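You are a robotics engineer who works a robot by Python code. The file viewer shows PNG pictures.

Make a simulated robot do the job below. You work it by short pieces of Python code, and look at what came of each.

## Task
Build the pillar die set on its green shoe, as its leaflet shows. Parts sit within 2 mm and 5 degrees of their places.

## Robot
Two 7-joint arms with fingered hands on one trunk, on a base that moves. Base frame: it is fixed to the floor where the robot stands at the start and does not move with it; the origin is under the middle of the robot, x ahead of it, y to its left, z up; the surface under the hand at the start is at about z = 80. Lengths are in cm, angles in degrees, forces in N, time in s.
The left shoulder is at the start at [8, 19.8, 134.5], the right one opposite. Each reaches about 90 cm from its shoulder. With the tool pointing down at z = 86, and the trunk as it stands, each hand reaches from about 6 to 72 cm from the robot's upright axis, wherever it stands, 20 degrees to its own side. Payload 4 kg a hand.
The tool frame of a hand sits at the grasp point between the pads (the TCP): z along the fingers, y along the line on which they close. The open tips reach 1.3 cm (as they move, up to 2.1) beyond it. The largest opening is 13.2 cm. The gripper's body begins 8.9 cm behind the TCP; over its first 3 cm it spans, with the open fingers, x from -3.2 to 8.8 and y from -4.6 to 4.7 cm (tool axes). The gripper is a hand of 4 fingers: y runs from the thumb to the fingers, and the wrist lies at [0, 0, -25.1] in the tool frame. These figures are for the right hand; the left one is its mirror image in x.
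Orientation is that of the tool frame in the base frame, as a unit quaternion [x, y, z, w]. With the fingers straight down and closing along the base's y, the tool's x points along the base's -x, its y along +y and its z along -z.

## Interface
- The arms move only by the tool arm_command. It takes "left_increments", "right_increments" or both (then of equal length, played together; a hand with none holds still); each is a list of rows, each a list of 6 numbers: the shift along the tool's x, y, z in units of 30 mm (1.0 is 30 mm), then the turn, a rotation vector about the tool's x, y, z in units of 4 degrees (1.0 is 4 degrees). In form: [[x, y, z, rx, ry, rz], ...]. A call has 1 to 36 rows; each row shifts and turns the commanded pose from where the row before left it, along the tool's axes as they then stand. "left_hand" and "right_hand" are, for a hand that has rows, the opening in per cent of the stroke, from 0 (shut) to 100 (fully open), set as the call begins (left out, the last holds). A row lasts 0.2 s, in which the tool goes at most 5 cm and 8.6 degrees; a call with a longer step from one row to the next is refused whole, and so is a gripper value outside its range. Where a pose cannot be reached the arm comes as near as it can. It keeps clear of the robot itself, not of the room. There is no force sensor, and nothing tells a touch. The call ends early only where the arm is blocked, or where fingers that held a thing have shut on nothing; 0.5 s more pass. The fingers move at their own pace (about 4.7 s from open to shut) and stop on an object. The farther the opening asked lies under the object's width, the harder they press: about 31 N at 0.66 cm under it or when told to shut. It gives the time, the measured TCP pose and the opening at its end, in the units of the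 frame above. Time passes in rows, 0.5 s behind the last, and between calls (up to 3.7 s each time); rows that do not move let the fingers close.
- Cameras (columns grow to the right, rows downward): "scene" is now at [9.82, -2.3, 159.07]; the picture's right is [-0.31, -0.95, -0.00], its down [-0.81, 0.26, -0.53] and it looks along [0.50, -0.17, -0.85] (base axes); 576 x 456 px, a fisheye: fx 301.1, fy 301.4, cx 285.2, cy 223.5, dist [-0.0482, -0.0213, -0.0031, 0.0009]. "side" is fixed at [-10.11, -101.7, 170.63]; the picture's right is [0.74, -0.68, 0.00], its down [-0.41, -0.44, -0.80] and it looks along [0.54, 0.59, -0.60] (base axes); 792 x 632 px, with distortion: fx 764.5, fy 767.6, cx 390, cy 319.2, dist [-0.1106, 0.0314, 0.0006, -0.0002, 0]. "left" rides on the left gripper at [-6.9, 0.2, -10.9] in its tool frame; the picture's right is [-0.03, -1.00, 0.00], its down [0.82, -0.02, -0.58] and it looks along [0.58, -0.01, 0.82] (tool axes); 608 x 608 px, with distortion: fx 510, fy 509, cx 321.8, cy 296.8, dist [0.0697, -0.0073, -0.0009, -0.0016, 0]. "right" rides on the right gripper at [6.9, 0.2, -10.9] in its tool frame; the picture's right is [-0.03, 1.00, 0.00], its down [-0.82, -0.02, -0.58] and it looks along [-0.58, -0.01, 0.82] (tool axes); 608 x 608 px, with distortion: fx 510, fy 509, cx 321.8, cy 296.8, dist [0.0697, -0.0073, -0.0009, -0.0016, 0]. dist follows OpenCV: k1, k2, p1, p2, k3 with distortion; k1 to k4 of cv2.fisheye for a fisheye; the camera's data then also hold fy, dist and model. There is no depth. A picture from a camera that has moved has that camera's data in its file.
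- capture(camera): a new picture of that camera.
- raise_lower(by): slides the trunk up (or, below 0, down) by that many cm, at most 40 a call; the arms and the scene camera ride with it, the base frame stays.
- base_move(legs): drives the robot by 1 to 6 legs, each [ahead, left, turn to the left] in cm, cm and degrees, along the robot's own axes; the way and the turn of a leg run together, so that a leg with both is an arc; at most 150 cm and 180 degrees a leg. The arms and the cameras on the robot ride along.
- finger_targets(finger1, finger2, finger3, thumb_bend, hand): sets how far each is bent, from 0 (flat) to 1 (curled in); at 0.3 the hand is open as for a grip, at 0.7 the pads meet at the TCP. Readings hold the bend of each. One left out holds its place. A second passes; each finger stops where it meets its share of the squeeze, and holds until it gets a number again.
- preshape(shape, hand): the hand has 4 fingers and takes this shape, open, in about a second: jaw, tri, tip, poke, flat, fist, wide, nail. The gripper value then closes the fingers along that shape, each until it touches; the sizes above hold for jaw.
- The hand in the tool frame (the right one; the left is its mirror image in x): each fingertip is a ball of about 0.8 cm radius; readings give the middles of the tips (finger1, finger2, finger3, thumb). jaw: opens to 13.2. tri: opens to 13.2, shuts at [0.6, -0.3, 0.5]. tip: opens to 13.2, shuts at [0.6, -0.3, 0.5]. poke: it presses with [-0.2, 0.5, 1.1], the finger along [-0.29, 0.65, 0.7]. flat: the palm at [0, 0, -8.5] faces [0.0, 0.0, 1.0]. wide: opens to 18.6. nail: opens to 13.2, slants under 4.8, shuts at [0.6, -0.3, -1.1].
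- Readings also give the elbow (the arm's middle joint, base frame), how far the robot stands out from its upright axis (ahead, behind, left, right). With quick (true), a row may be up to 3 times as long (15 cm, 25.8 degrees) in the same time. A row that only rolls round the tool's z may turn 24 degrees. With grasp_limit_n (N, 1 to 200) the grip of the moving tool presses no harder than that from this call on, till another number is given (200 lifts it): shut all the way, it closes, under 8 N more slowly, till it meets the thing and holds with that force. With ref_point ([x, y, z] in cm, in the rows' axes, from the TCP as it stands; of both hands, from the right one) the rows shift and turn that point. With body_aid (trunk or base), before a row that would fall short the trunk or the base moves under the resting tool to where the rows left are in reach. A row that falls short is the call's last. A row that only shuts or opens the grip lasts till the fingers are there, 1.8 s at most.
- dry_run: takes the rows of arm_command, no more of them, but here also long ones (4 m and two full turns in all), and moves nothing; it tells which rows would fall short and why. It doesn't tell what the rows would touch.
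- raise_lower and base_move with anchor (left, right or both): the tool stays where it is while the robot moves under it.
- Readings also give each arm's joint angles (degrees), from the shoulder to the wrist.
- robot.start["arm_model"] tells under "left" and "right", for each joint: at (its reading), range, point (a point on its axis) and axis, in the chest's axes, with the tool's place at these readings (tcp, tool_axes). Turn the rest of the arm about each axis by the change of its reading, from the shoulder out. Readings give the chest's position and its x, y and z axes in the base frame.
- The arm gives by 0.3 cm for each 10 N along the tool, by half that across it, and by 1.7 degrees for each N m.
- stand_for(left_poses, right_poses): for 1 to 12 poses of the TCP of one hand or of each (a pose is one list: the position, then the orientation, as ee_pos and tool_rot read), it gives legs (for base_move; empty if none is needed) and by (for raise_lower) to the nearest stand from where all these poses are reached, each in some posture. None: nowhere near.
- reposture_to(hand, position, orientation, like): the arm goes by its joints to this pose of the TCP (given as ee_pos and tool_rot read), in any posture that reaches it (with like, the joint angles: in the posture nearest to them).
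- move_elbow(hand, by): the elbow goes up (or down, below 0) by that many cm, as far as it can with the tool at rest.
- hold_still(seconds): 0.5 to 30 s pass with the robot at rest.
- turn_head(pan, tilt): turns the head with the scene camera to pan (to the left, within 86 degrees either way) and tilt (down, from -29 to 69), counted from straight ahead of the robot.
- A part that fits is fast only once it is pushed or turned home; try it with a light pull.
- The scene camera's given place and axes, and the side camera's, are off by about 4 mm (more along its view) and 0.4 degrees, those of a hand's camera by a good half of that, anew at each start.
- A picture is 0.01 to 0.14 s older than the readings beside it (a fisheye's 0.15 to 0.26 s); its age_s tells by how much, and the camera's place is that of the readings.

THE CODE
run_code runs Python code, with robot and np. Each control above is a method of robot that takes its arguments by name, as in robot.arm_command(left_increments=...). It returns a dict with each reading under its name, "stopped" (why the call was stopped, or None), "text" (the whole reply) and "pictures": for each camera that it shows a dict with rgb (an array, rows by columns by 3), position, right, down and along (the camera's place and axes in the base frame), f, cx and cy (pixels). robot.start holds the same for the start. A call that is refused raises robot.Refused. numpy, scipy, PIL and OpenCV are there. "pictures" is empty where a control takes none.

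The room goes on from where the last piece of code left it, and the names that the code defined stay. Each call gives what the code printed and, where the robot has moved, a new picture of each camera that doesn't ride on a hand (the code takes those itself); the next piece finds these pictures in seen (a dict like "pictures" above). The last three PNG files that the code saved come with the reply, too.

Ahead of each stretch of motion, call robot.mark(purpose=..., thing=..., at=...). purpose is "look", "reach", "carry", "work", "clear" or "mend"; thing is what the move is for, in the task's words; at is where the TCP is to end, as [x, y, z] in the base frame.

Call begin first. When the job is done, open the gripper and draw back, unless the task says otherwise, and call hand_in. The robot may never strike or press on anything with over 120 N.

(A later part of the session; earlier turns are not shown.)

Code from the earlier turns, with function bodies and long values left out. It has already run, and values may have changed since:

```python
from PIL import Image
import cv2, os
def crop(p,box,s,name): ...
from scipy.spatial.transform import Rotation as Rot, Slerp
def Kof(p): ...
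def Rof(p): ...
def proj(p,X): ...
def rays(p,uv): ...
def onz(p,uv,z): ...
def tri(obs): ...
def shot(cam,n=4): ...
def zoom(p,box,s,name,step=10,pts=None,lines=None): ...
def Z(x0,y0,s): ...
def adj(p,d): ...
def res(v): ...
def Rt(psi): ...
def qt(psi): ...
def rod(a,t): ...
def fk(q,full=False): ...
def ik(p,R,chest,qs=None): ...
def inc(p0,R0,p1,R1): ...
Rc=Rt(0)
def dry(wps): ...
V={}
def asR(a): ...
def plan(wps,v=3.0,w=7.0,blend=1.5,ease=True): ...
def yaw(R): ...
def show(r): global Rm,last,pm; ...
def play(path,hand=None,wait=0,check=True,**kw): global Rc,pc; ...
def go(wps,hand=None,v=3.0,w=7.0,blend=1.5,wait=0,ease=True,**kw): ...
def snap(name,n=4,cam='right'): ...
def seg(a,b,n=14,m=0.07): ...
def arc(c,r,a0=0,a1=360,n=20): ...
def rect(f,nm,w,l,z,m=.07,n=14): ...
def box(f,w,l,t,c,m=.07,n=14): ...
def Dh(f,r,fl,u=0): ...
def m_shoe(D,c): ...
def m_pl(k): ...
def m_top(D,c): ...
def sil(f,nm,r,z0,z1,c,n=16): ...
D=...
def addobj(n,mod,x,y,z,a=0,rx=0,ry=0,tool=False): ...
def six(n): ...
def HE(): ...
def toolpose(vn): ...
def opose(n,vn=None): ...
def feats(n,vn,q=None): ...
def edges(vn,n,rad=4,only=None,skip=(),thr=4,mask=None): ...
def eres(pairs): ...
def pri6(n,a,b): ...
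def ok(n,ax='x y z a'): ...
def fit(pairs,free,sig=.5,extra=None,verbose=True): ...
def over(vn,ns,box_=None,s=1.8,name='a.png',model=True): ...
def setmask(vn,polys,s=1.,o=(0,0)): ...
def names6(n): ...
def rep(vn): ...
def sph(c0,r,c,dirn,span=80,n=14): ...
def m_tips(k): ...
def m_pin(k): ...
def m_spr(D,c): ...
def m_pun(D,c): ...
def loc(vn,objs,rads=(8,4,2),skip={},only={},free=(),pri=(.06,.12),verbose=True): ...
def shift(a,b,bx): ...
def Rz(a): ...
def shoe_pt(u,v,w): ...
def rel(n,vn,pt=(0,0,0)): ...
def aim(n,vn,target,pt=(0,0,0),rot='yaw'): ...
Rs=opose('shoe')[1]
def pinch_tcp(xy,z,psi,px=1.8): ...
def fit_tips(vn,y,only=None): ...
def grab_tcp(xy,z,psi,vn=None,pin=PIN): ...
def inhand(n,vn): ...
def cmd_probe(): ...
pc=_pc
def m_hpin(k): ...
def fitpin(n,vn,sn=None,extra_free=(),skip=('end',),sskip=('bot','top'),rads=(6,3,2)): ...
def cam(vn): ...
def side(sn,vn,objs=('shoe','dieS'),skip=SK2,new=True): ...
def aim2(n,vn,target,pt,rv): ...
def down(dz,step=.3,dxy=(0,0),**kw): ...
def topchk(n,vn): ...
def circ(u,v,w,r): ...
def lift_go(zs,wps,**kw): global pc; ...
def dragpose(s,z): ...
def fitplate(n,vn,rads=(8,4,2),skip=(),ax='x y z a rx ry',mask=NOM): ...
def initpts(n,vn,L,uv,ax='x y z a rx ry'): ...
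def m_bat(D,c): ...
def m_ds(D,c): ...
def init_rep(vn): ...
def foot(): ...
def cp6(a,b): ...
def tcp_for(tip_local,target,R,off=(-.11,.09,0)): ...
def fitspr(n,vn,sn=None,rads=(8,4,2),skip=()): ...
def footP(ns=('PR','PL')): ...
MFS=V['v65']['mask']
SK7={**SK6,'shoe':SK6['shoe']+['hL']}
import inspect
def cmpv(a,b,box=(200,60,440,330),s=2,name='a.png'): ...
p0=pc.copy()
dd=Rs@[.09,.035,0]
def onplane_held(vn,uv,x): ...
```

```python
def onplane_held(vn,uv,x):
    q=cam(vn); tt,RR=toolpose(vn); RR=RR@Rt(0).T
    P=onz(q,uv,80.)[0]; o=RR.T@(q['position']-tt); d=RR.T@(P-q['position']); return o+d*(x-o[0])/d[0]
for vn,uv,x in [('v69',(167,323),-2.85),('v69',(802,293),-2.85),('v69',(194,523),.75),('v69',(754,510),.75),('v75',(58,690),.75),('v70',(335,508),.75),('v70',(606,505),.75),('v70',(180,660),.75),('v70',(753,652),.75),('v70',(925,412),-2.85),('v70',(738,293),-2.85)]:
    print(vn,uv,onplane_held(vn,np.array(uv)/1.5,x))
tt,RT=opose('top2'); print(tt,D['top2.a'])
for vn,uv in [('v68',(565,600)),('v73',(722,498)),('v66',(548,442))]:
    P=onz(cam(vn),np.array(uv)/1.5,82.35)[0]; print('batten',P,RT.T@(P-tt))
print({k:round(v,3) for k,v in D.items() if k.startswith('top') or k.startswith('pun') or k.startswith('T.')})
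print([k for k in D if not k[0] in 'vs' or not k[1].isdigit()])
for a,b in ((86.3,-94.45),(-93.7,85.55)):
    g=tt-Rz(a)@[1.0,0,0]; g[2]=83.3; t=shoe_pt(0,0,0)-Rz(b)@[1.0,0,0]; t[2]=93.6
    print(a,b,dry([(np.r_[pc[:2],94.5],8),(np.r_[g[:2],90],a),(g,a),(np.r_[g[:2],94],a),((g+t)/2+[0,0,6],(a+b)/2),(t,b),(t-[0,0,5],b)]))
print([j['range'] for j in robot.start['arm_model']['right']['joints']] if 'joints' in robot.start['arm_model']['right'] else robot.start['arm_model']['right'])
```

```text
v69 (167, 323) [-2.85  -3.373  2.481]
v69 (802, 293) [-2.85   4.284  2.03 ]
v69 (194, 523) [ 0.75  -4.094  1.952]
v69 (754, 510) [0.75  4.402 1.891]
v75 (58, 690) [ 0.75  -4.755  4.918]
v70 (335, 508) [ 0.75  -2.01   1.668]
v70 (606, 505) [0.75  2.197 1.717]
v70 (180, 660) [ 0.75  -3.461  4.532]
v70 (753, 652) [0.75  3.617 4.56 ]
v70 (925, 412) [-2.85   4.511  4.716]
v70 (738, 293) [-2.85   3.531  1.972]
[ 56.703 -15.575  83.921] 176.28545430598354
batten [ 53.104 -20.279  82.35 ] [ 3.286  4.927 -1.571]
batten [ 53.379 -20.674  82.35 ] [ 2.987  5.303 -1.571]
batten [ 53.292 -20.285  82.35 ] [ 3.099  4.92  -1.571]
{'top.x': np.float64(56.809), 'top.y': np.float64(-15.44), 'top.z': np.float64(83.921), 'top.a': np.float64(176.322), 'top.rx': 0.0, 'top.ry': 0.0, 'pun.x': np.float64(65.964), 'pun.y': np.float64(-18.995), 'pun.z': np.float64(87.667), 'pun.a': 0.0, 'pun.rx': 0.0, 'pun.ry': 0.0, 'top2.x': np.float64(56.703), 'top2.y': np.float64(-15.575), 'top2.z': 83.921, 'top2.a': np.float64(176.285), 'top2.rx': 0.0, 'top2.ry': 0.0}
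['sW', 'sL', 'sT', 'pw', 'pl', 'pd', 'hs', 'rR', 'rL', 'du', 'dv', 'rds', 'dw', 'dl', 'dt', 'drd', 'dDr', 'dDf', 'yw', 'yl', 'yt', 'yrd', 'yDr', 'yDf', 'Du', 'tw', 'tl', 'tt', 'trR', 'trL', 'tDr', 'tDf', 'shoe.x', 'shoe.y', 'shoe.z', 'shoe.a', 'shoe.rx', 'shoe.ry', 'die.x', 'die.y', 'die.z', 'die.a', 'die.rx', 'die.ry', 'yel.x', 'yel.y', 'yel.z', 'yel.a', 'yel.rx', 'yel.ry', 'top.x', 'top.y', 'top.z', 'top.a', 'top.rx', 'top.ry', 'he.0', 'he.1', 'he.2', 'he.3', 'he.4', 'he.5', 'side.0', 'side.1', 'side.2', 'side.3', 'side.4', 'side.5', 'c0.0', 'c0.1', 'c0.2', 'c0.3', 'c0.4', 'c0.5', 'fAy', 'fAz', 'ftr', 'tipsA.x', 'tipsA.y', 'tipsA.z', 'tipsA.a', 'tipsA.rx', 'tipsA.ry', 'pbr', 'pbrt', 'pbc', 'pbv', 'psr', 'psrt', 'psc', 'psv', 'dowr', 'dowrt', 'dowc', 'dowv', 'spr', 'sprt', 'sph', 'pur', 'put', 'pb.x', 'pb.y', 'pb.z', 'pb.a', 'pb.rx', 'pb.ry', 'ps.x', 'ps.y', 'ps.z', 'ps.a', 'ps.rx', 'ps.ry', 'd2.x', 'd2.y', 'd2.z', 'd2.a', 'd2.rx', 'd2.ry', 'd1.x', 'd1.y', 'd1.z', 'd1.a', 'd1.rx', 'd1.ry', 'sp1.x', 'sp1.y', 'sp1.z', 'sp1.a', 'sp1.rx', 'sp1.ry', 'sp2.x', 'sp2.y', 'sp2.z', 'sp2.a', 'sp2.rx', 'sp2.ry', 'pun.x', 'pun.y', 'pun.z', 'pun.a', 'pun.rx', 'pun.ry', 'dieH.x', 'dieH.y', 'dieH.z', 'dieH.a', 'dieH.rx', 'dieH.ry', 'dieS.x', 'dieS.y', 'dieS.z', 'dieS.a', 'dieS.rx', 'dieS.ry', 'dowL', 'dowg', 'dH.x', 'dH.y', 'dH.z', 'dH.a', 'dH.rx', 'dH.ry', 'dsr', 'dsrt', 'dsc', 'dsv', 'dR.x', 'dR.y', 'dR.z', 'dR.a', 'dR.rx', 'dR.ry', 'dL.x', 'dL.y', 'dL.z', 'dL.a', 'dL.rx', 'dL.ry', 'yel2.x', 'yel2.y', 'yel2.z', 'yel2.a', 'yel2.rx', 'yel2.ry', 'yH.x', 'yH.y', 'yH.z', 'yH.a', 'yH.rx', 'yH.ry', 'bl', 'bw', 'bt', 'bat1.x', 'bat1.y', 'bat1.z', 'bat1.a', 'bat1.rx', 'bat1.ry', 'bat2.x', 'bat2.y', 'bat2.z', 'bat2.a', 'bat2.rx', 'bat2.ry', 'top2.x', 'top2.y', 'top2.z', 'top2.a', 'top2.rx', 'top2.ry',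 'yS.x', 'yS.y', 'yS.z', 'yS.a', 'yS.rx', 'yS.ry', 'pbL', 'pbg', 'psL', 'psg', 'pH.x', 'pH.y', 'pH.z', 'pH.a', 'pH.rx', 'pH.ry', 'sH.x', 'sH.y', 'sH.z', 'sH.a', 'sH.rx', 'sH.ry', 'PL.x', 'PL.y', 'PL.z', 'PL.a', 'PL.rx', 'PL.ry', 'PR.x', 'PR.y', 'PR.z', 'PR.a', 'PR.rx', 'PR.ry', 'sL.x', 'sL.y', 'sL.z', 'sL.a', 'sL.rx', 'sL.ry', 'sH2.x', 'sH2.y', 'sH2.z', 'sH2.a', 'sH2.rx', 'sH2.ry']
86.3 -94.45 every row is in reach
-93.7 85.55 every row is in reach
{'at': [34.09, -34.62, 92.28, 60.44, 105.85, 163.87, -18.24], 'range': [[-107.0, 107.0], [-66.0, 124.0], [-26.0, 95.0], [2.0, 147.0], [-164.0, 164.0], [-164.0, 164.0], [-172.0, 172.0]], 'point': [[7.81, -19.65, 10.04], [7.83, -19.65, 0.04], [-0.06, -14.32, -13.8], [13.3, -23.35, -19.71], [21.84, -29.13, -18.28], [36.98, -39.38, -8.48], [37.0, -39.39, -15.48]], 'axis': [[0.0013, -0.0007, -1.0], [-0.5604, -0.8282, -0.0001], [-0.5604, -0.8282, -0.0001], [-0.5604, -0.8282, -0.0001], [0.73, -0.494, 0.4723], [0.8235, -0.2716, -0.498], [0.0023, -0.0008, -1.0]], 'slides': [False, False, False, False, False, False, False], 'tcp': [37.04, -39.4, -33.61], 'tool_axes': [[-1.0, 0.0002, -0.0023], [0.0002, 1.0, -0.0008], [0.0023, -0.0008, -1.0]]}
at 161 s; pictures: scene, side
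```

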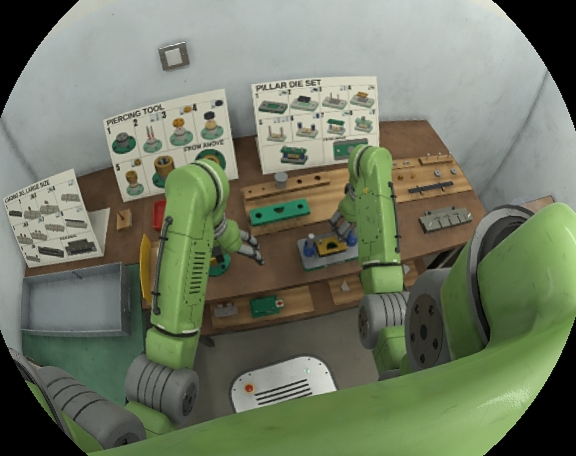

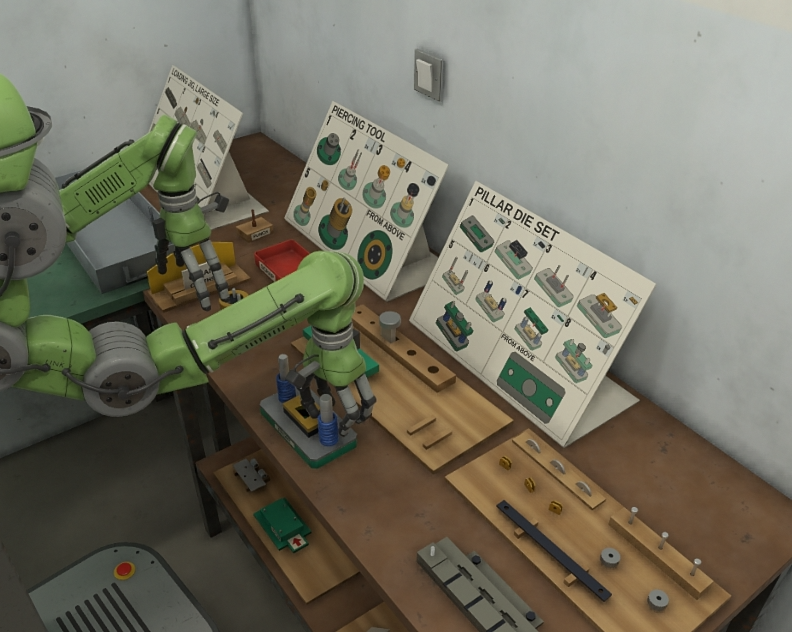

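```python
print({k:round(D[k],3) for k in ['sW','sL','sT','tw','tl','tt','trR','trL','tDr','tDf','Du','hs','rR','rL','yDr','yDf','dDr','dDf','pur','put']})
gT=tt-Rz(-93.7)@[1.0,.06,0]; gT[2]=83.35; print(gT)
robot.mark(purpose='reach',thing='green top plate',at=[float(x) for x in gT])
p0=pc.copy()
r=go([(np.r_[p0[:2],94.6],Rc),(np.r_[gT[:2]+[-3,-3.7],93.5],-70),(gT+[0,0,6.5],-93.7),(gT+[0,0,2.8],-93.7)],hand=50,w=8,blend=1.2)
snap('v76'); init_rep('v76')
over('v76',['top2','pun'],None,1.5,'a.png')
```

```text
{'sW': np.float64(8.99), 'sL': np.float64(16.994), 'sT': np.float64(2.174), 'tw': np.float64(5.002), 'tl': np.float64(17.011), 'tt': np.float64(1.568), 'trR': np.float64(0.921), 'trL': np.float64(0.82), 'tDr': np.float64(1.518), 'tDf': np.float64(0.415), 'Du': np.float64(-0.807), 'hs': np.float64(6.201), 'rR': np.float64(0.974), 'rL': np.float64(0.822), 'yDr': np.float64(1.578), 'yDf': np.float64(0.475), 'dDr': np.float64(1.543), 'dDf': np.float64(0.442), 'pur': np.float64(2.001), 'put': np.float64(1.106)}
[ 56.708 -14.574  83.35 ]
t 164.7 stopped None cmd [ 56.708 -14.574  86.15 ] -93.7 meas [ 56.92 -14.58  85.97] d [ 0.212 -0.006 -0.18 ] drot [ 0.078 -0.084 -0.027] gap 6.55 bend [0.5, 0.5, 0.5, 0.5]
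   tips [[1.84, 4.0, 0.49], [-1.76, 4.13, 0.48], [-1.8, -4.12, 0.54], [1.86, -4.09, 0.44]] q [-6.0, 13.4, 33.7, 60.2, 128.3, 136.8, 138.3] chest [0.2, -0.17, 130.71]
v76 cam in cmd tool [  6.837   0.292 -10.94 ] in meas tool [  6.846   0.091 -11.11 ] rot [ 0.04  -0.091  0.218]
at 165 s; pictures: scene, side, v76.png, a.png
```

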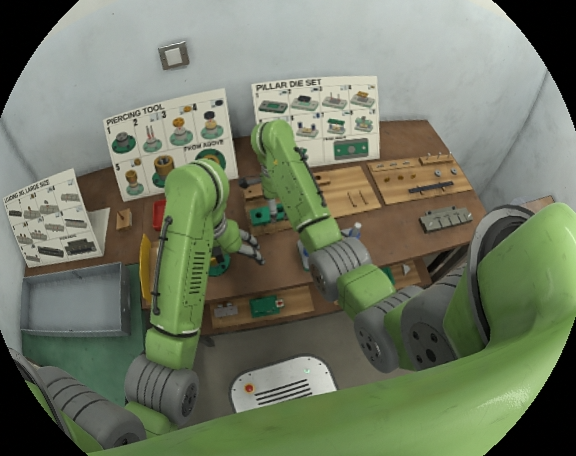

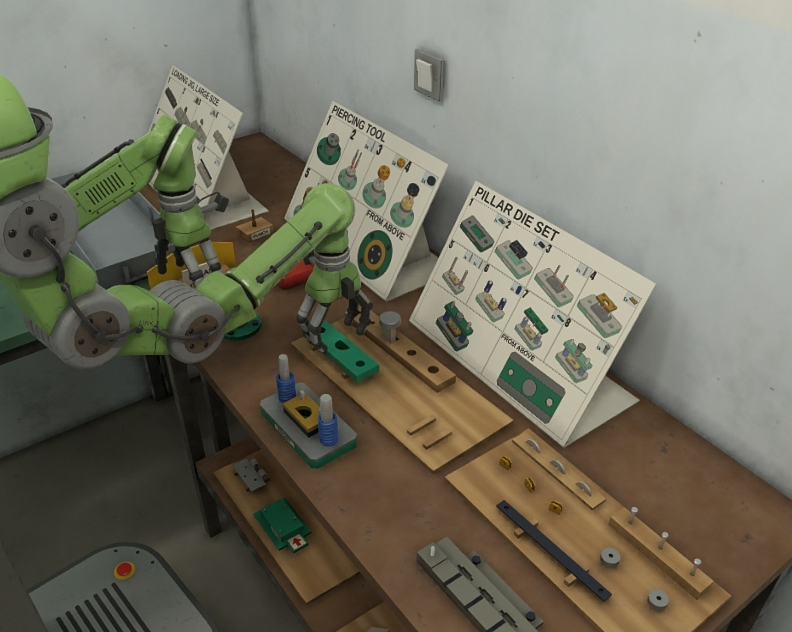

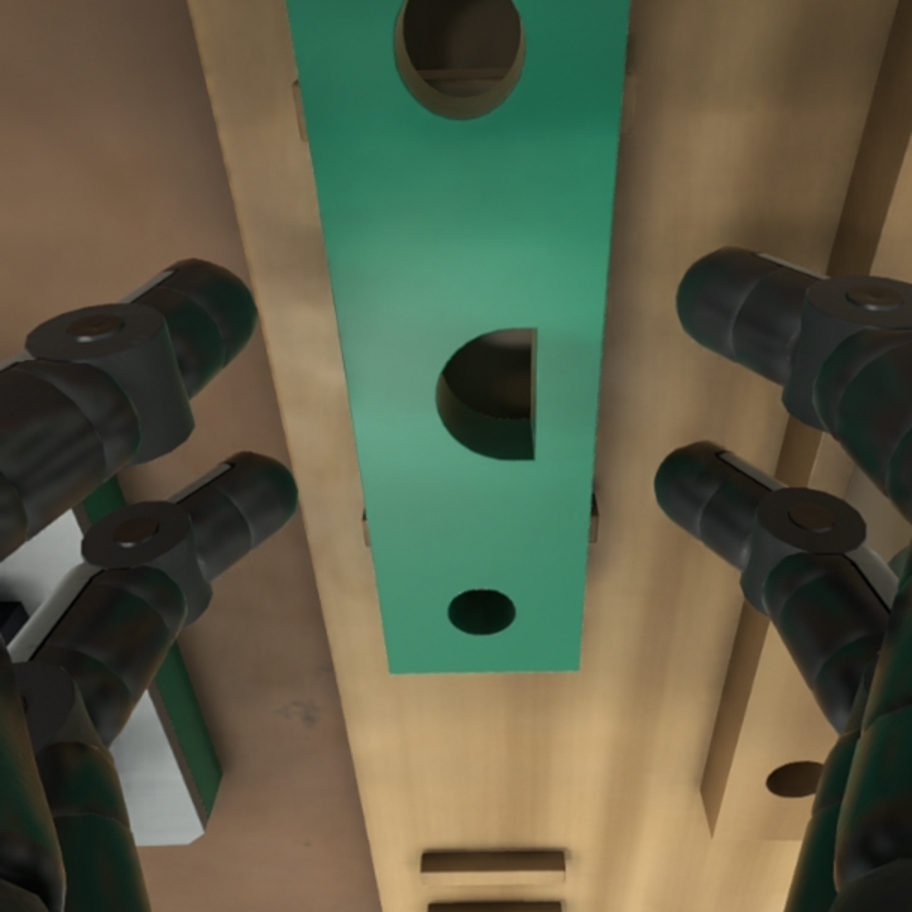

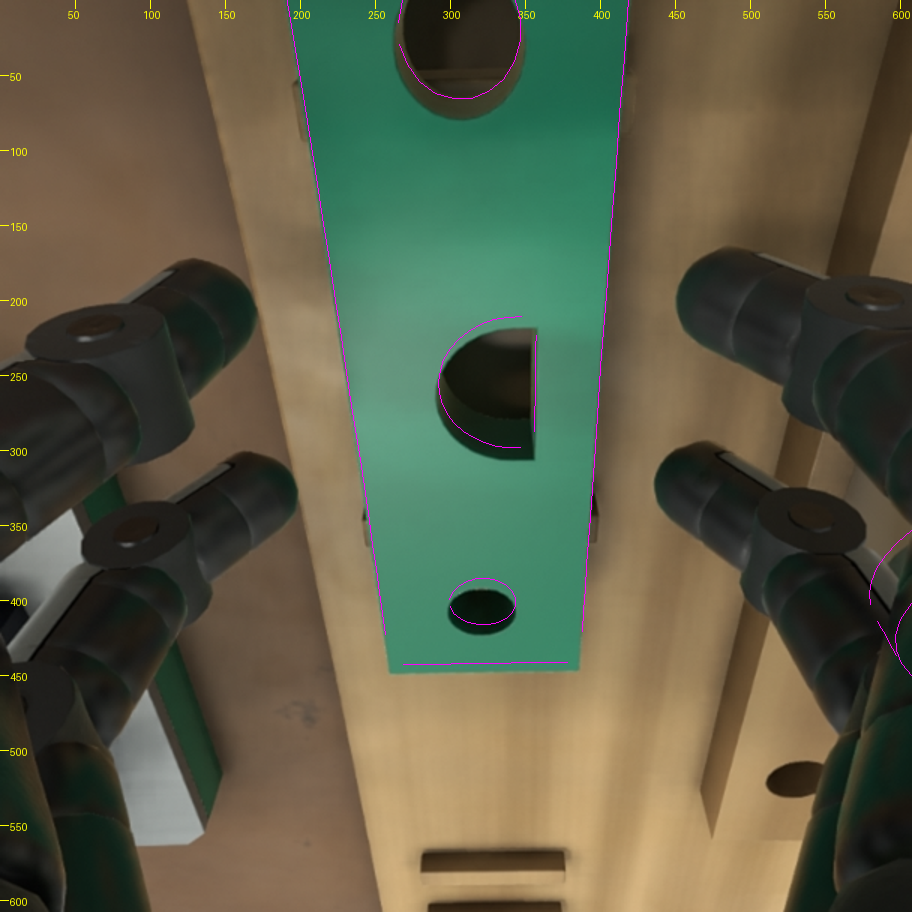

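```python
t0,R0=inhand('top2','v76'); print(t0,np.degrees(np.arctan2(R0[1,0],R0[0,0])),six('v76'))
addobj('tH','top',t0[0]+.28,t0[1],t0[2],np.degrees(np.arctan2(R0[1,0],R0[0,0])),tool=True)
D['trR']=.97
print(feats('tH','v76')[0].keys(),feats('tH','v76')[1])
fitplate('tH','v76')
fit([('v76','tH')],ok('tH','x y z a rx ry')+['trR','trL','tDr','tDf'],sig=.5)
over('v76',['tH'],(150,0,470,470),2.2,'a.png')
```

```text
[ 0.994  0.098 -2.331] -89.7963380710288 [-0.027 -0.003  0.101 -0.008  0.166 -0.218]
dict_keys(['tN', 'tF', 'tR', 'tL', 'bN', 'bF', 'bR', 'bL', 'hR', 'hL', 'Da', 'Df']) ['bN', 'bF', 'bR', 'bL']
tH.x 1.224(0.007)  tH.y 0.078(0.003)  tH.z -2.203(0.013)  tH.a -89.927(0.031)  tH.rx 0.085(0.229)  tH.ry 0.171(0.071)
{'v76:tH': (0.3, 122)}
tH.x 1.211(0.006)  tH.y 0.078(0.003)  tH.z -2.212(0.011)  tH.a -89.926(0.027)  tH.rx 0.042(0.220)  tH.ry 0.039(0.062)  trR 0.988(0.004)  trL 0.834(0.006)  tDr 1.556(0.004)  tDf 0.449(0.006)
{'v76:tH': (0.18, 122)}
at 165 s; pictures: a.png
```

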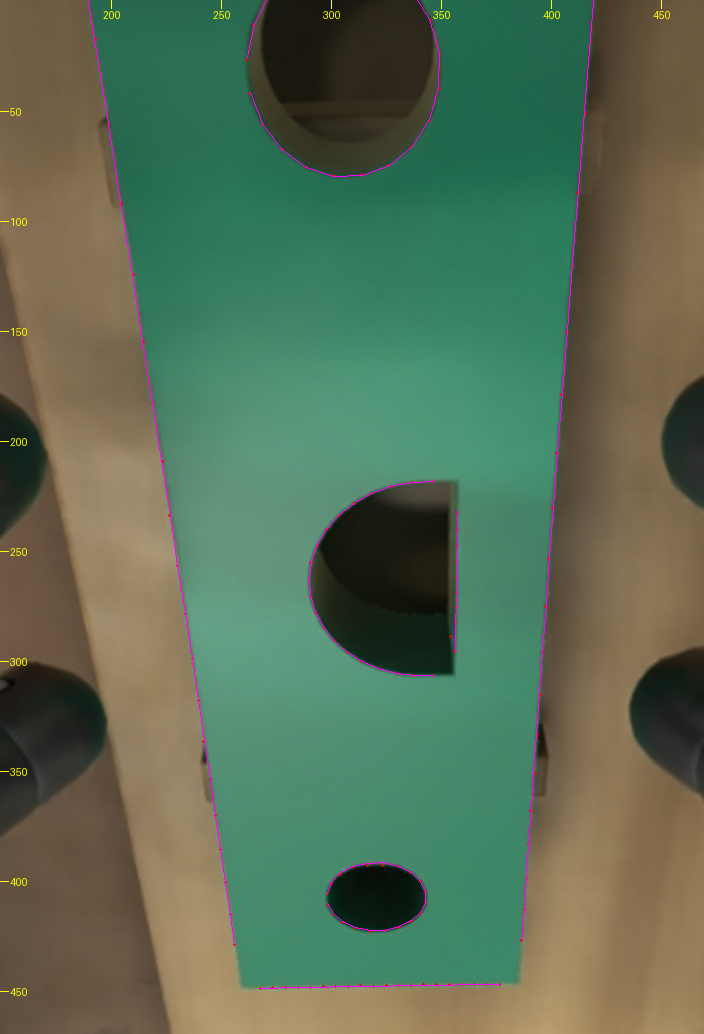

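```python
p0=pc.copy(); dd=Rz(-93.7)@[.36,.02,0]
r=play([(p0+dd*min(1,z/1.5)+[0,0,-z],Rc) for z in (.6,1.5,2.3,2.7,2.8)])
r=play([],hand=0,wait=1,grasp_limit_n=25)
snap('v77'); init_rep('v77')
D['tH.x']-=.36; D['tH.z']+=2.8
MT=np.zeros((608,608),bool); MT[165:270,:225]=True; MT[160:270,392:]=True; MT[292:370,:252]=True; MT[288:370,385:]=True
fitplate('tH','v77',mask=MT)
over('v77',['tH'],(120,0,500,520),1.9,'a.png')
```

```text
t 166.0 stopped None cmd [ 56.704 -14.934  83.35 ] -93.7 meas [ 56.97 -15.05  83.28] d [ 0.266 -0.116 -0.07 ] drot [-0.084 -0.078 -0.188] gap 6.55 bend [0.5, 0.5, 0.5, 0.5]
   tips [[1.84, 4.0, 0.49], [-1.76, 4.13, 0.48], [-1.8, -4.12, 0.54], [1.86, -4.09, 0.44]] q [-5.6, 14.4, 29.0, 60.5, 132.7, 130.3, 142.2] chest [0.2, -0.16, 130.71]
t 167.8 stopped None cmd [ 56.704 -14.934  83.35 ] -93.7 meas [ 56.76 -14.89  83.12] d [ 0.056  0.044 -0.23 ] drot [-0.005 -0.162 -0.11 ] gap 4.44 bend [0.57, 0.57, 0.57, 0.56]
   tips [[1.79, 2.96, 0.51], [-1.77, 2.89, 0.52], [-1.82, -2.98, 0.46], [1.77, -3.0, 0.4]] q [-5.6, 14.3, 28.9, 60.5, 132.8, 130.3, 142.2] chest [0.21, -0.16, 130.71]
v77 cam in cmd tool [  6.84    0.175 -10.68 ] in meas tool [  6.793   0.14  -10.909] rot [-0.053 -0.028  0.125]
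tH.x 0.847(0.006)  tH.y 0.066(0.002)  tH.z 0.692(0.008)  tH.a -89.993(0.025)  tH.rx -0.006(0.169)  tH.ry -0.027(0.048)
{'v77:tH': (0.19, 109)}
at 168 s; pictures: scene, side, v77.png, a.png
```

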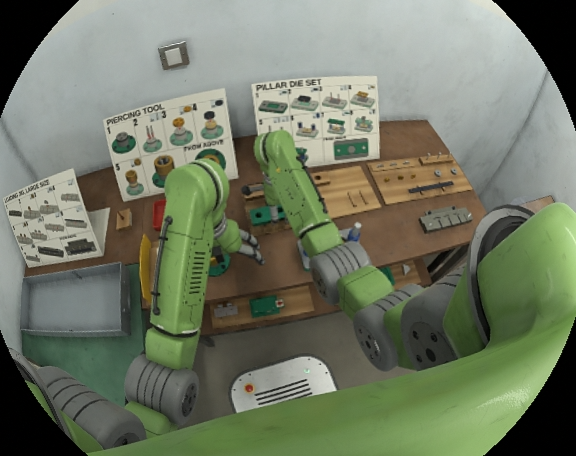

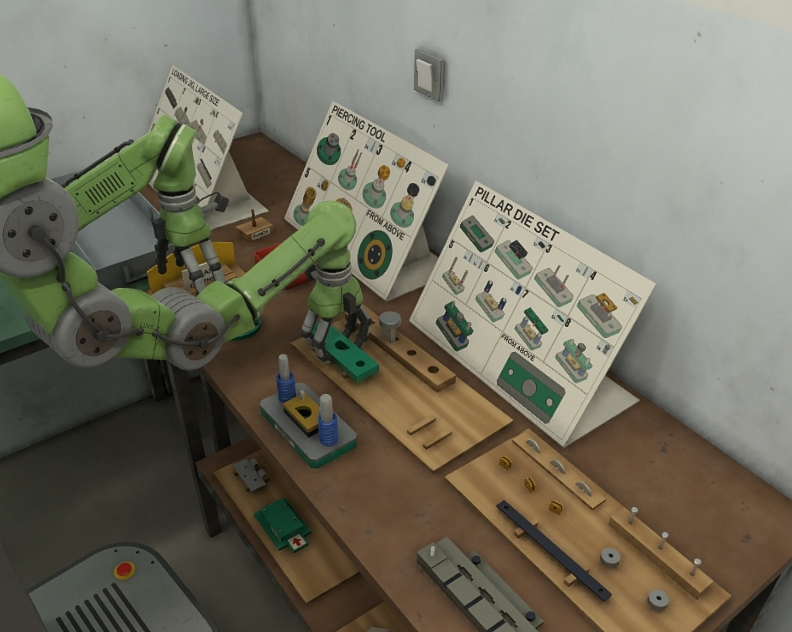

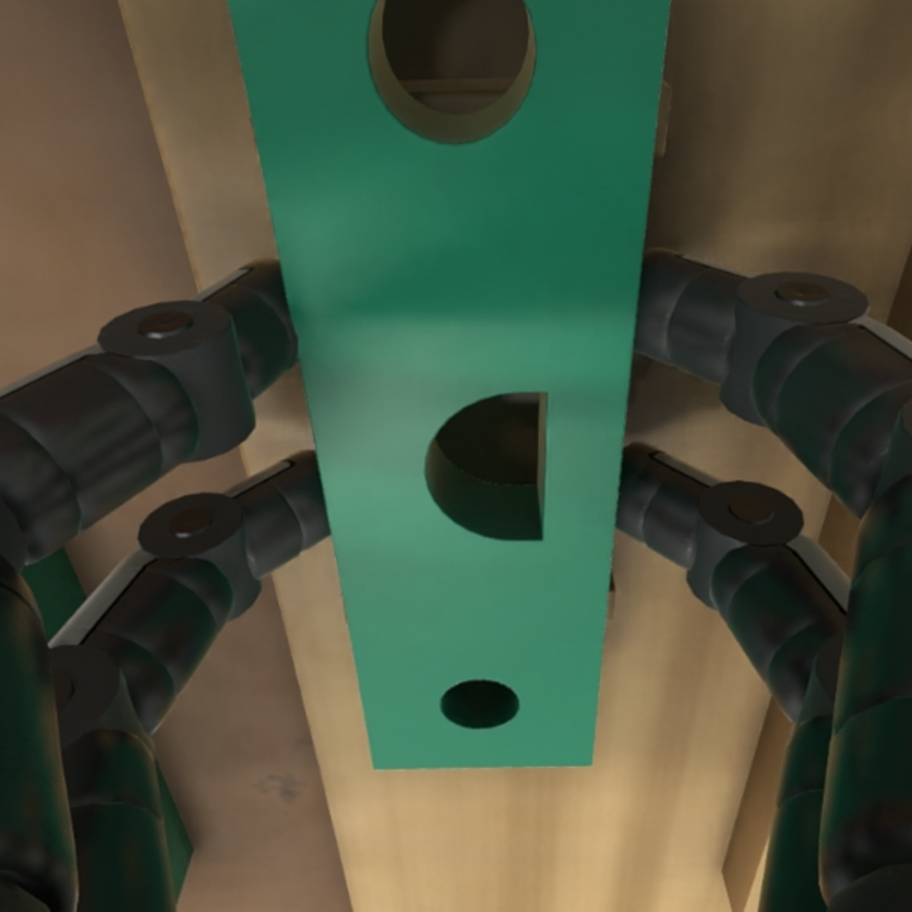

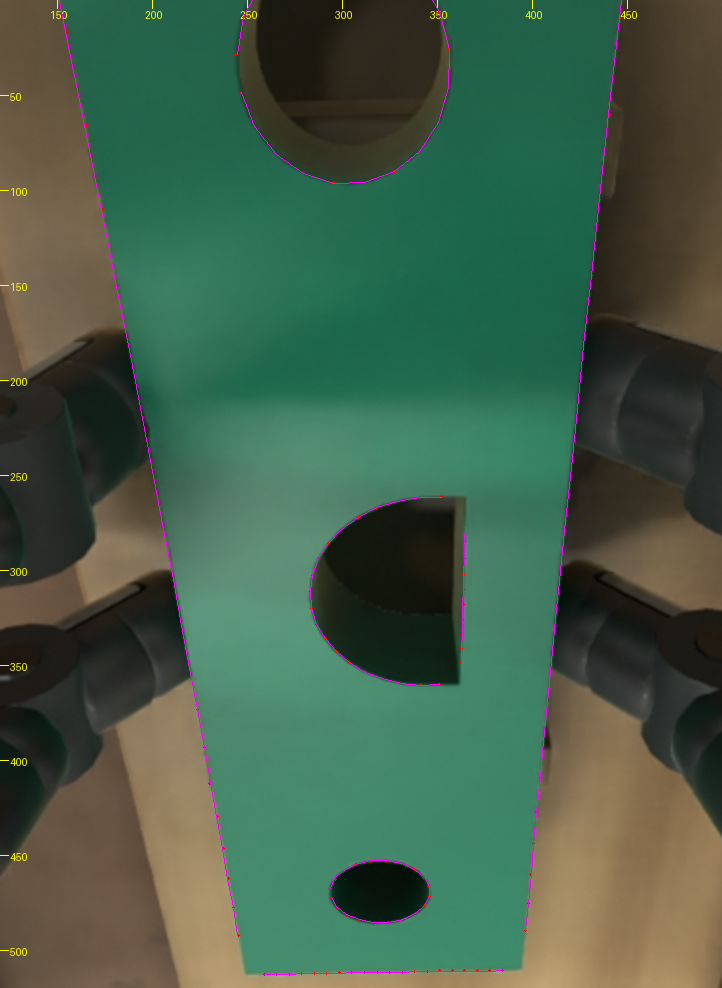

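```python
tT=shoe_pt(0,0,0)-Rz(85.55)@[.85,.066,0]; tT[2]=88.45
robot.mark(purpose='carry',thing='green top plate',at=[float(x) for x in tT])
p0=pc.copy()
r=play([(p0+[0,0,z],Rc) for z in (.25,.7,1.3,1.7)])
snap('v78'); init_rep('v78')
fitplate('tH','v78',mask=MT)
```

```text
t 168.9 stopped None cmd [ 56.704 -14.934  85.05 ] -93.7 meas [ 56.81 -15.1   84.8 ] d [ 0.106 -0.166 -0.25 ] drot [ 0.157 -0.167 -0.11 ] gap 4.42 bend [0.57, 0.57, 0.57, 0.56]
   tips [[1.79, 2.96, 0.51], [-1.77, 2.89, 0.52], [-1.82, -2.98, 0.46], [1.77, -3.0, 0.4]] q [-5.5, 13.4, 31.7, 61.0, 130.2, 134.3, 139.4] chest [0.36, 0.02, 130.71]
v78 cam in cmd tool [  6.679   0.165 -10.73 ] in meas tool [  6.87    0.066 -10.96 ] rot [-0.034  0.215  0.187]
tH.x 0.856(0.006)  tH.y 0.078(0.002)  tH.z 0.652(0.008)  tH.a -90.025(0.024)  tH.rx 0.017(0.168)  tH.ry 0.395(0.047)
{'v78:tH': (0.2, 109)}
at 169 s; pictures: scene, side, v78.png
```

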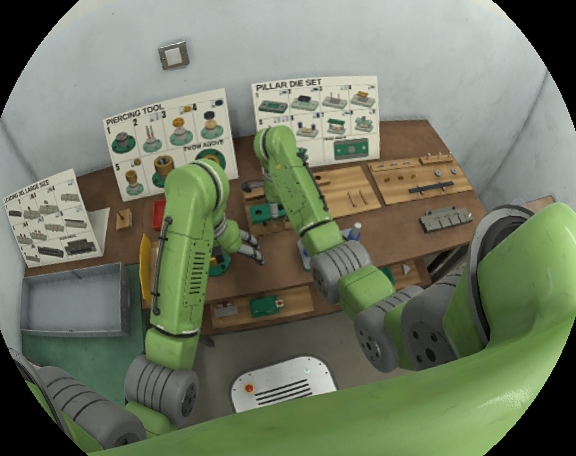

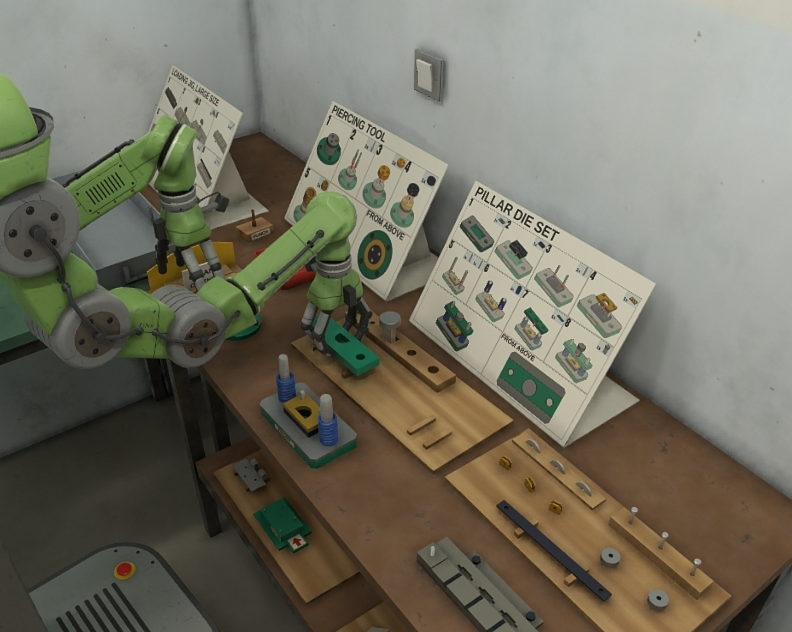

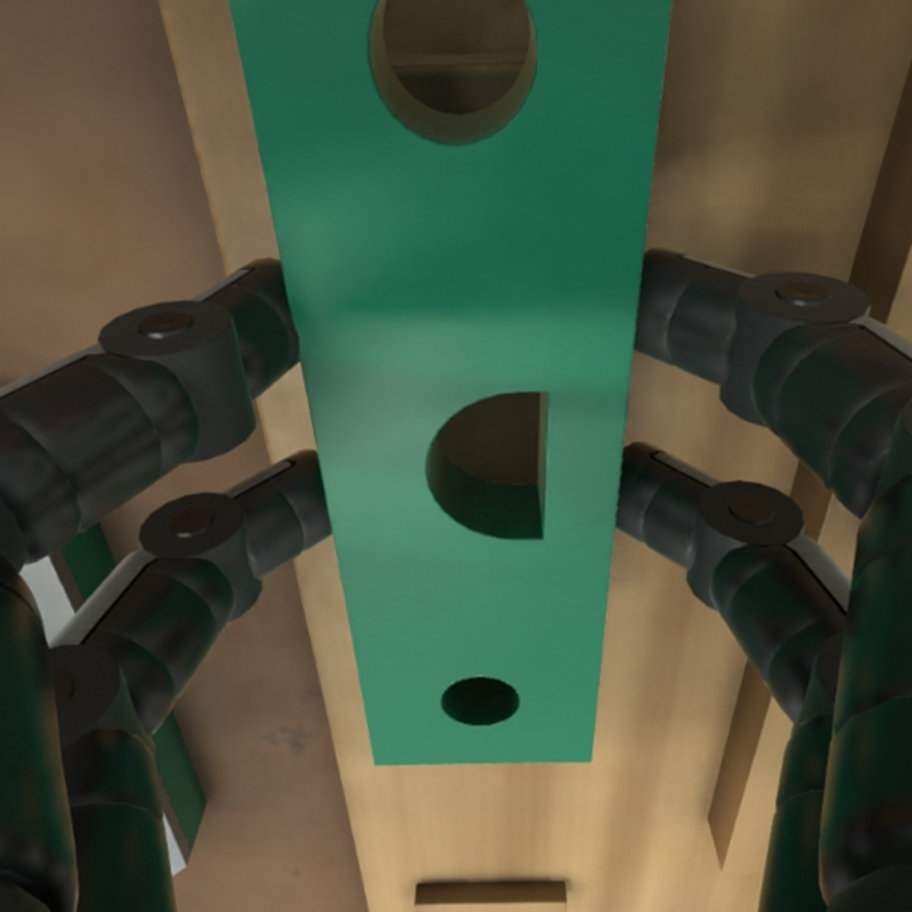

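```python
RT_=Rz(85.55)@Rot.from_rotvec(np.radians([0,-.45,0])).as_matrix()@Rt(0)
pre=tT+Rs@[4.6,0,0]; pre[2]=94.0
wps=[(np.r_[pc[:2],90.6],-93.7),(np.array([53.3,-18.6,94.2]),-25),(pre,RT_)]
path=plan(wps,3.0,8.0,1.0)
G=np.array([[x+.85,y,-.95] for x in np.linspace(-8.5,8.5,35) for y in np.linspace(-2.5,2.5,11)])
obs=[((65.96,-19.0),2.0,87.7),(shoe_pt(0,6.2,0)[:2],.8,91.7),(shoe_pt(0,-6.2,0)[:2],.95,91.7)]
mn=[9,9,9]; mx=0
for p,R in path:
    X=G@(R@Rt(0).T).T+p; mx=max(mx,X[:,0].max())
    for i,(c,rr,z) in enumerate(obs):
        mn[i]=min(mn[i],np.hypot(np.maximum(np.linalg.norm(X[:,:2]-c,axis=1)-rr,0),np.maximum(X[:,2]-z,0)).min())
print(len(path),mn,mx)
assert min(mn)>1.2 and mx<68
r=play(path)
snap('v79'); init_rep('v79')
fitplate('tH','v79',mask=MT)
over('v79',['shoe','yS','PL','PR'],None,1.5,'a.png')
```

```text
26 [np.float64(4.999623389717875), np.float64(1.6457281393619312), np.float64(1.3343375254184047)] 62.88736342391161
t 175.2 stopped None cmd [ 46.22  -26.498  94.   ] 85.55 meas [ 46.48 -26.53  93.9 ] d [ 0.26  -0.032 -0.1  ] drot [-0.125  0.023 -0.17 ] gap 4.42 bend [0.57, 0.57, 0.57, 0.56]
   tips [[1.79, 2.96, 0.51], [-1.77, 2.89, 0.52], [-1.82, -2.98, 0.46], [1.77, -3.0, 0.4]] q [10.2, -29.4, 95.0, 43.5, 126.2, 140.1, -59.4] chest [0.37, -0.11, 130.91]
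v79 cam in cmd tool [  6.943   0.296 -10.695] in meas tool [  6.955   0.539 -10.779] rot [0.226 0.187 0.259]
tH.x 0.849(0.005)  tH.y 0.083(0.002)  tH.z 0.653(0.008)  tH.a -90.019(0.024)  tH.rx -0.116(0.170)  tH.ry 0.279(0.044)
{'v79:tH': (0.17, 109)}
at 175 s; pictures: scene, side, v79.png, a.png
```

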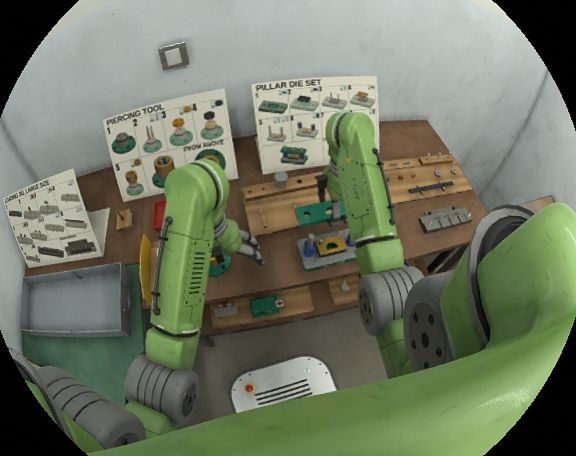

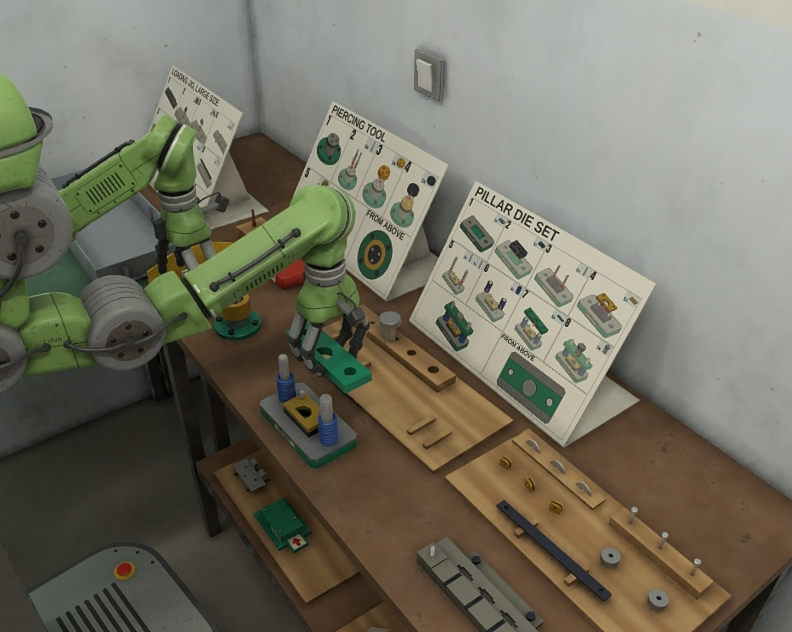

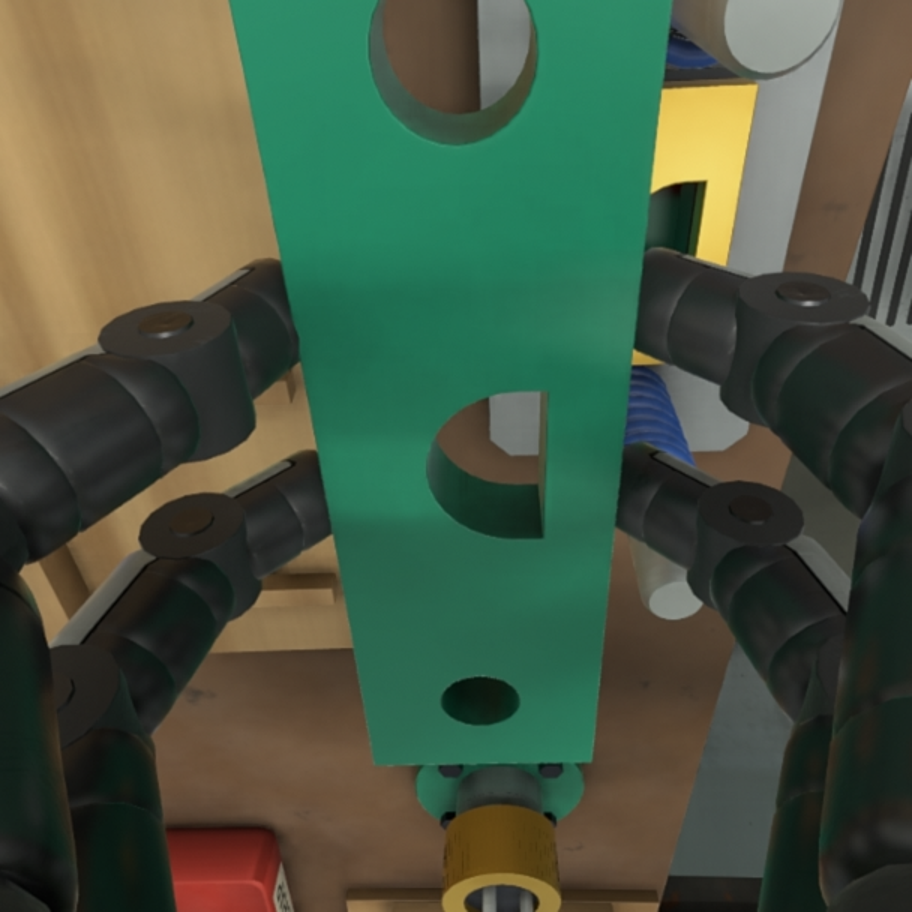

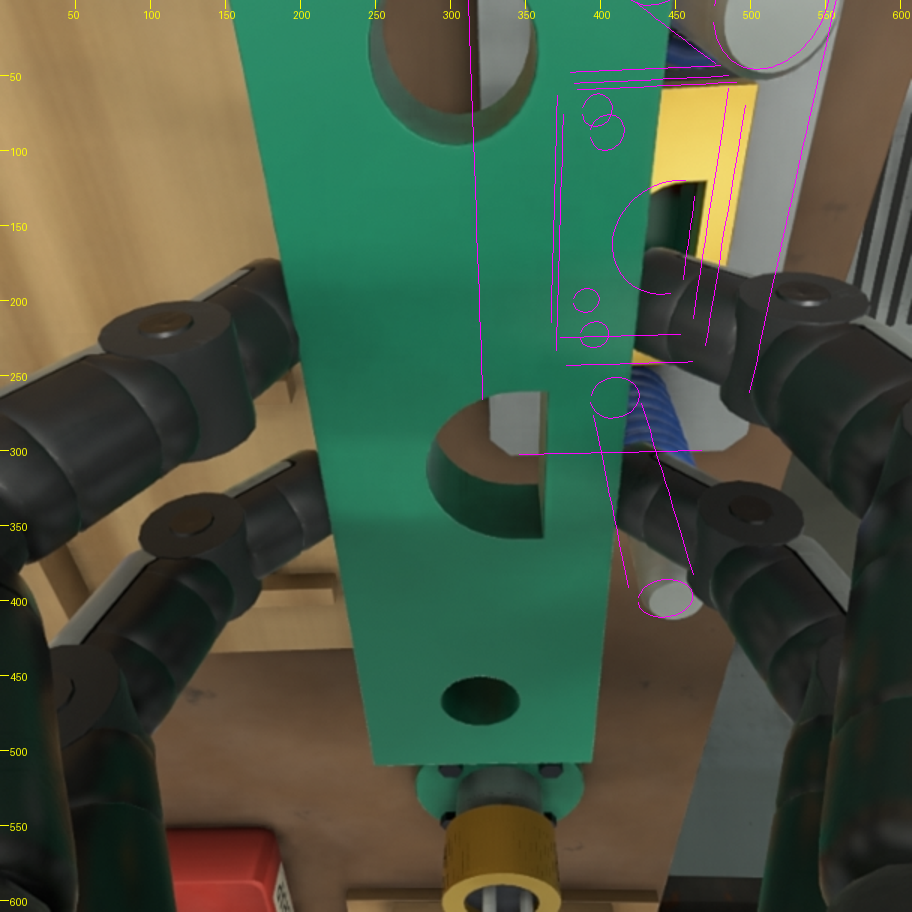

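```python
def polymask(polys,s=1.5):
    m=np.zeros((608,608),np.uint8)
    for pl in polys: cv2.fillPoly(m,[(np.array(pl)/s).round().astype(np.int32)],1)
    return m
occ=polymask([[(225,0),(674,0),(596,768),(372,768)],
 [(640,247),(690,250),(750,272),(800,268),(850,282),(872,315),(912,340),(912,912),(815,912),(815,700),(700,605),(610,530),(620,440),(660,445),(720,478),(770,480),(805,510),(850,610),(850,520),(760,440),(720,385),(635,350)],
 [(285,255),(250,258),(190,298),(130,302),(95,345),(0,385),(0,912),(170,912),(160,720),(260,600),(335,520),(320,445),(290,448),(215,490),(150,498),(135,545),(50,630),(50,560),(190,462),(255,440),(255,395),(305,345)]])
hol=polymask([[(395,0),(520,0),(526,35),(518,75),(495,102),(460,110),(420,100),(397,72),(388,35)],[(480,402),(535,397),(535,478),(490,474),(460,460),(442,440),(455,418)]])
MTP=(cv2.dilate(occ,np.ones((7,7),np.uint8))>0)&~(cv2.erode(hol,np.ones((5,5),np.uint8))>0)
V['v79']['mask']=MTP
D['v79.0']+=.22
print(SK7, feats('PR','v79')[0].keys(), feats('PR','v79')[1], feats('shoe','v79')[1],feats('yS','v79')[1],{k:round(D[k],3) for k in ['pbr','pbrt','pbc','psr','psrt','psc']})
sk={'shoe':SK7['shoe']+['bN','bR','bL','bF'],'yS':list(SK7.get('yS',[]))+['bN','bR','bL','bF']}
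loc('v79',['shoe','yS'],rads=(5,3,2),skip=sk,pri=(.3,.2))
print(rel('tH','v79',(0,-6.2,-1.6)),rel('tH','v79',(0,6.2,-1.6))[0])
over('v79',['shoe','yS','PL','PR'],(290,0,608,430),2.4,'a.png')
side('s79','v79',('shoe','yS'),SK7)
over('s79',['tH','PL','PR'],(265,325,385,450),7,'b.png')
```

```text
{'shoe': ['dR', 'dL', 'pF', 'pR', 'pL', 'pN', 'hR', 'hL'], 'yS': ['dR', 'dL', 'bN', 'bR', 'bL', 'bF'], 'dR': ['sA', 'sB'], 'dL': ['sA', 'sB']} dict_keys(['sA', 'sB', 'top']) [] ['bN', 'bF', 'bR', 'bL'] ['bN', 'bL'] {'pbr': np.float64(0.955), 'pbrt': np.float64(0.806), 'pbc': 0.45, 'psr': np.float64(0.804), 'psrt': np.float64(0.658), 'psc': 0.45}
v79.0 0.136(0.027)  v79.1 -0.079(0.023)  v79.2 -0.137(0.034)  v79.3 -0.117(0.119)  v79.4 0.080(0.137)  v79.5 -0.162(0.119)
{'v79:shoe': (0.07, 17), 'v79:yS': (0.16, 25)}
v79 reported-cmd [-0.028 -0.076 -0.227] [-0.204 -0.209 -0.261] fit [ 0.136 -0.079 -0.137 -0.117  0.08  -0.162]
(array([ 4.709, -6.271, 10.383]), array([ 0.048, -0.046, -0.181])) [ 4.748  6.129 10.393]
s79.u -0.092(0.046)  s79.v -0.050(0.036)
{'s79:shoe': (0.13, 74), 's79:yS': (0.21, 79)}
at 175 s; pictures: a.png, b.png
```

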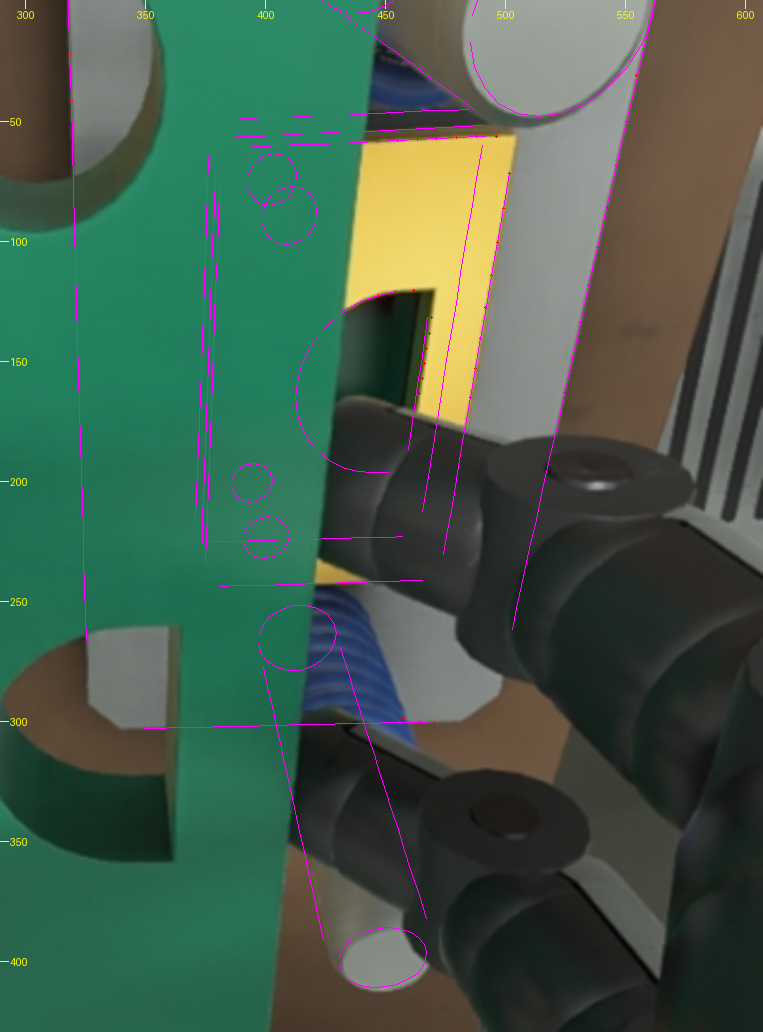

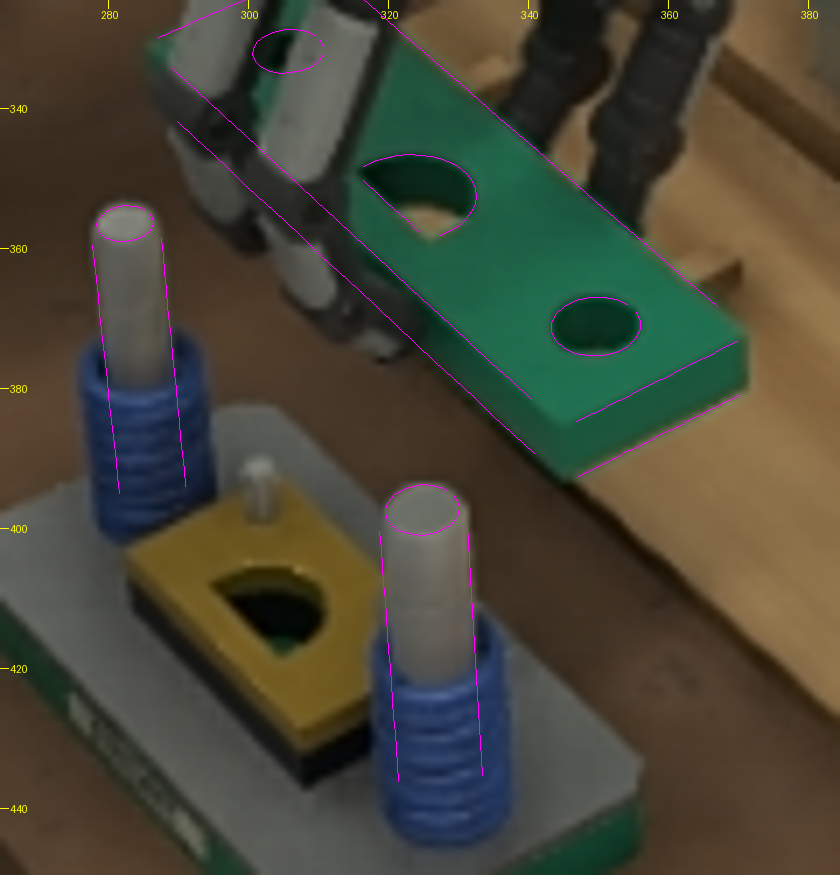

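```python
for n in('PR','PL'):
    print(n,rel(n,None)[0])
    edges('v79',n,2.5,only=['top'],thr=3); edges('s79',n,1.2,only=['top'],thr=2)
    fit([('v79',n),('s79',n)],ok(n,'x y z'),sig=.5); print(rel(n,None)[0])
ms=np.zeros((632,792),bool); ms[:375,:326]=True
edges('s79','tH',1.2,mask=ms,thr=3)
fit([('v79','shoe'),('v79','yS'),('s79','tH'),('v79','tH')],pri6('v79',.3,.2)+ok('tH','x y z a rx ry'),sig=.4)
for n in('PR','PL'):
    fit([('v79',n),('s79',n)],ok(n,'x y z'),sig=.5,verbose=False); print(rel(n,None)[0])
print(rel('tH','v79',(0,-6.2,-1.6)),rel('tH','v79',(0,6.2,-1.6))[0])
```

```text
PR [-0.035 -6.241  9.202]
PR.x 41.152(0.012)  PR.y -31.508(0.011)  PR.z 91.781(0.031)
{'v79:PR': (0.57, 10), 's79:PR': (0.26, 23)}
[ 0.002 -6.238  9.248]
PL [0.042 6.206 9.111]
PL.x 42.116(0.009)  PL.y -19.156(0.041)  PL.z 91.761(0.035)
{'v79:PL': (0.09, 13), 's79:PL': (0.12, 24)}
[0.005 6.151 9.228]
v79.0 0.118(0.014)  v79.1 -0.057(0.014)  v79.2 -0.122(0.020)  v79.3 -0.232(0.051)  v79.4 -0.012(0.082)  v79.5 -0.137(0.094)  tH.x 0.849(0.004)  tH.y 0.083(0.002)  tH.z 0.653(0.006)  tH.a -90.019(0.020)  tH.rx -0.085(0.136)  tH.ry 0.280(0.036)
{'v79:shoe': (0.11, 17), 'v79:yS': (0.15, 25), 's79:tH': (0.09, 101), 'v79:tH': (0.18, 109)}
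[-0.014 -6.224  9.254]
[-0.007  6.134  9.248]
(array([ 4.692, -6.253, 10.408]), array([-0.06 , -0.115, -0.155])) [ 4.726  6.147 10.395]
at 175 s; pictures: none, as the robot has not moved
```

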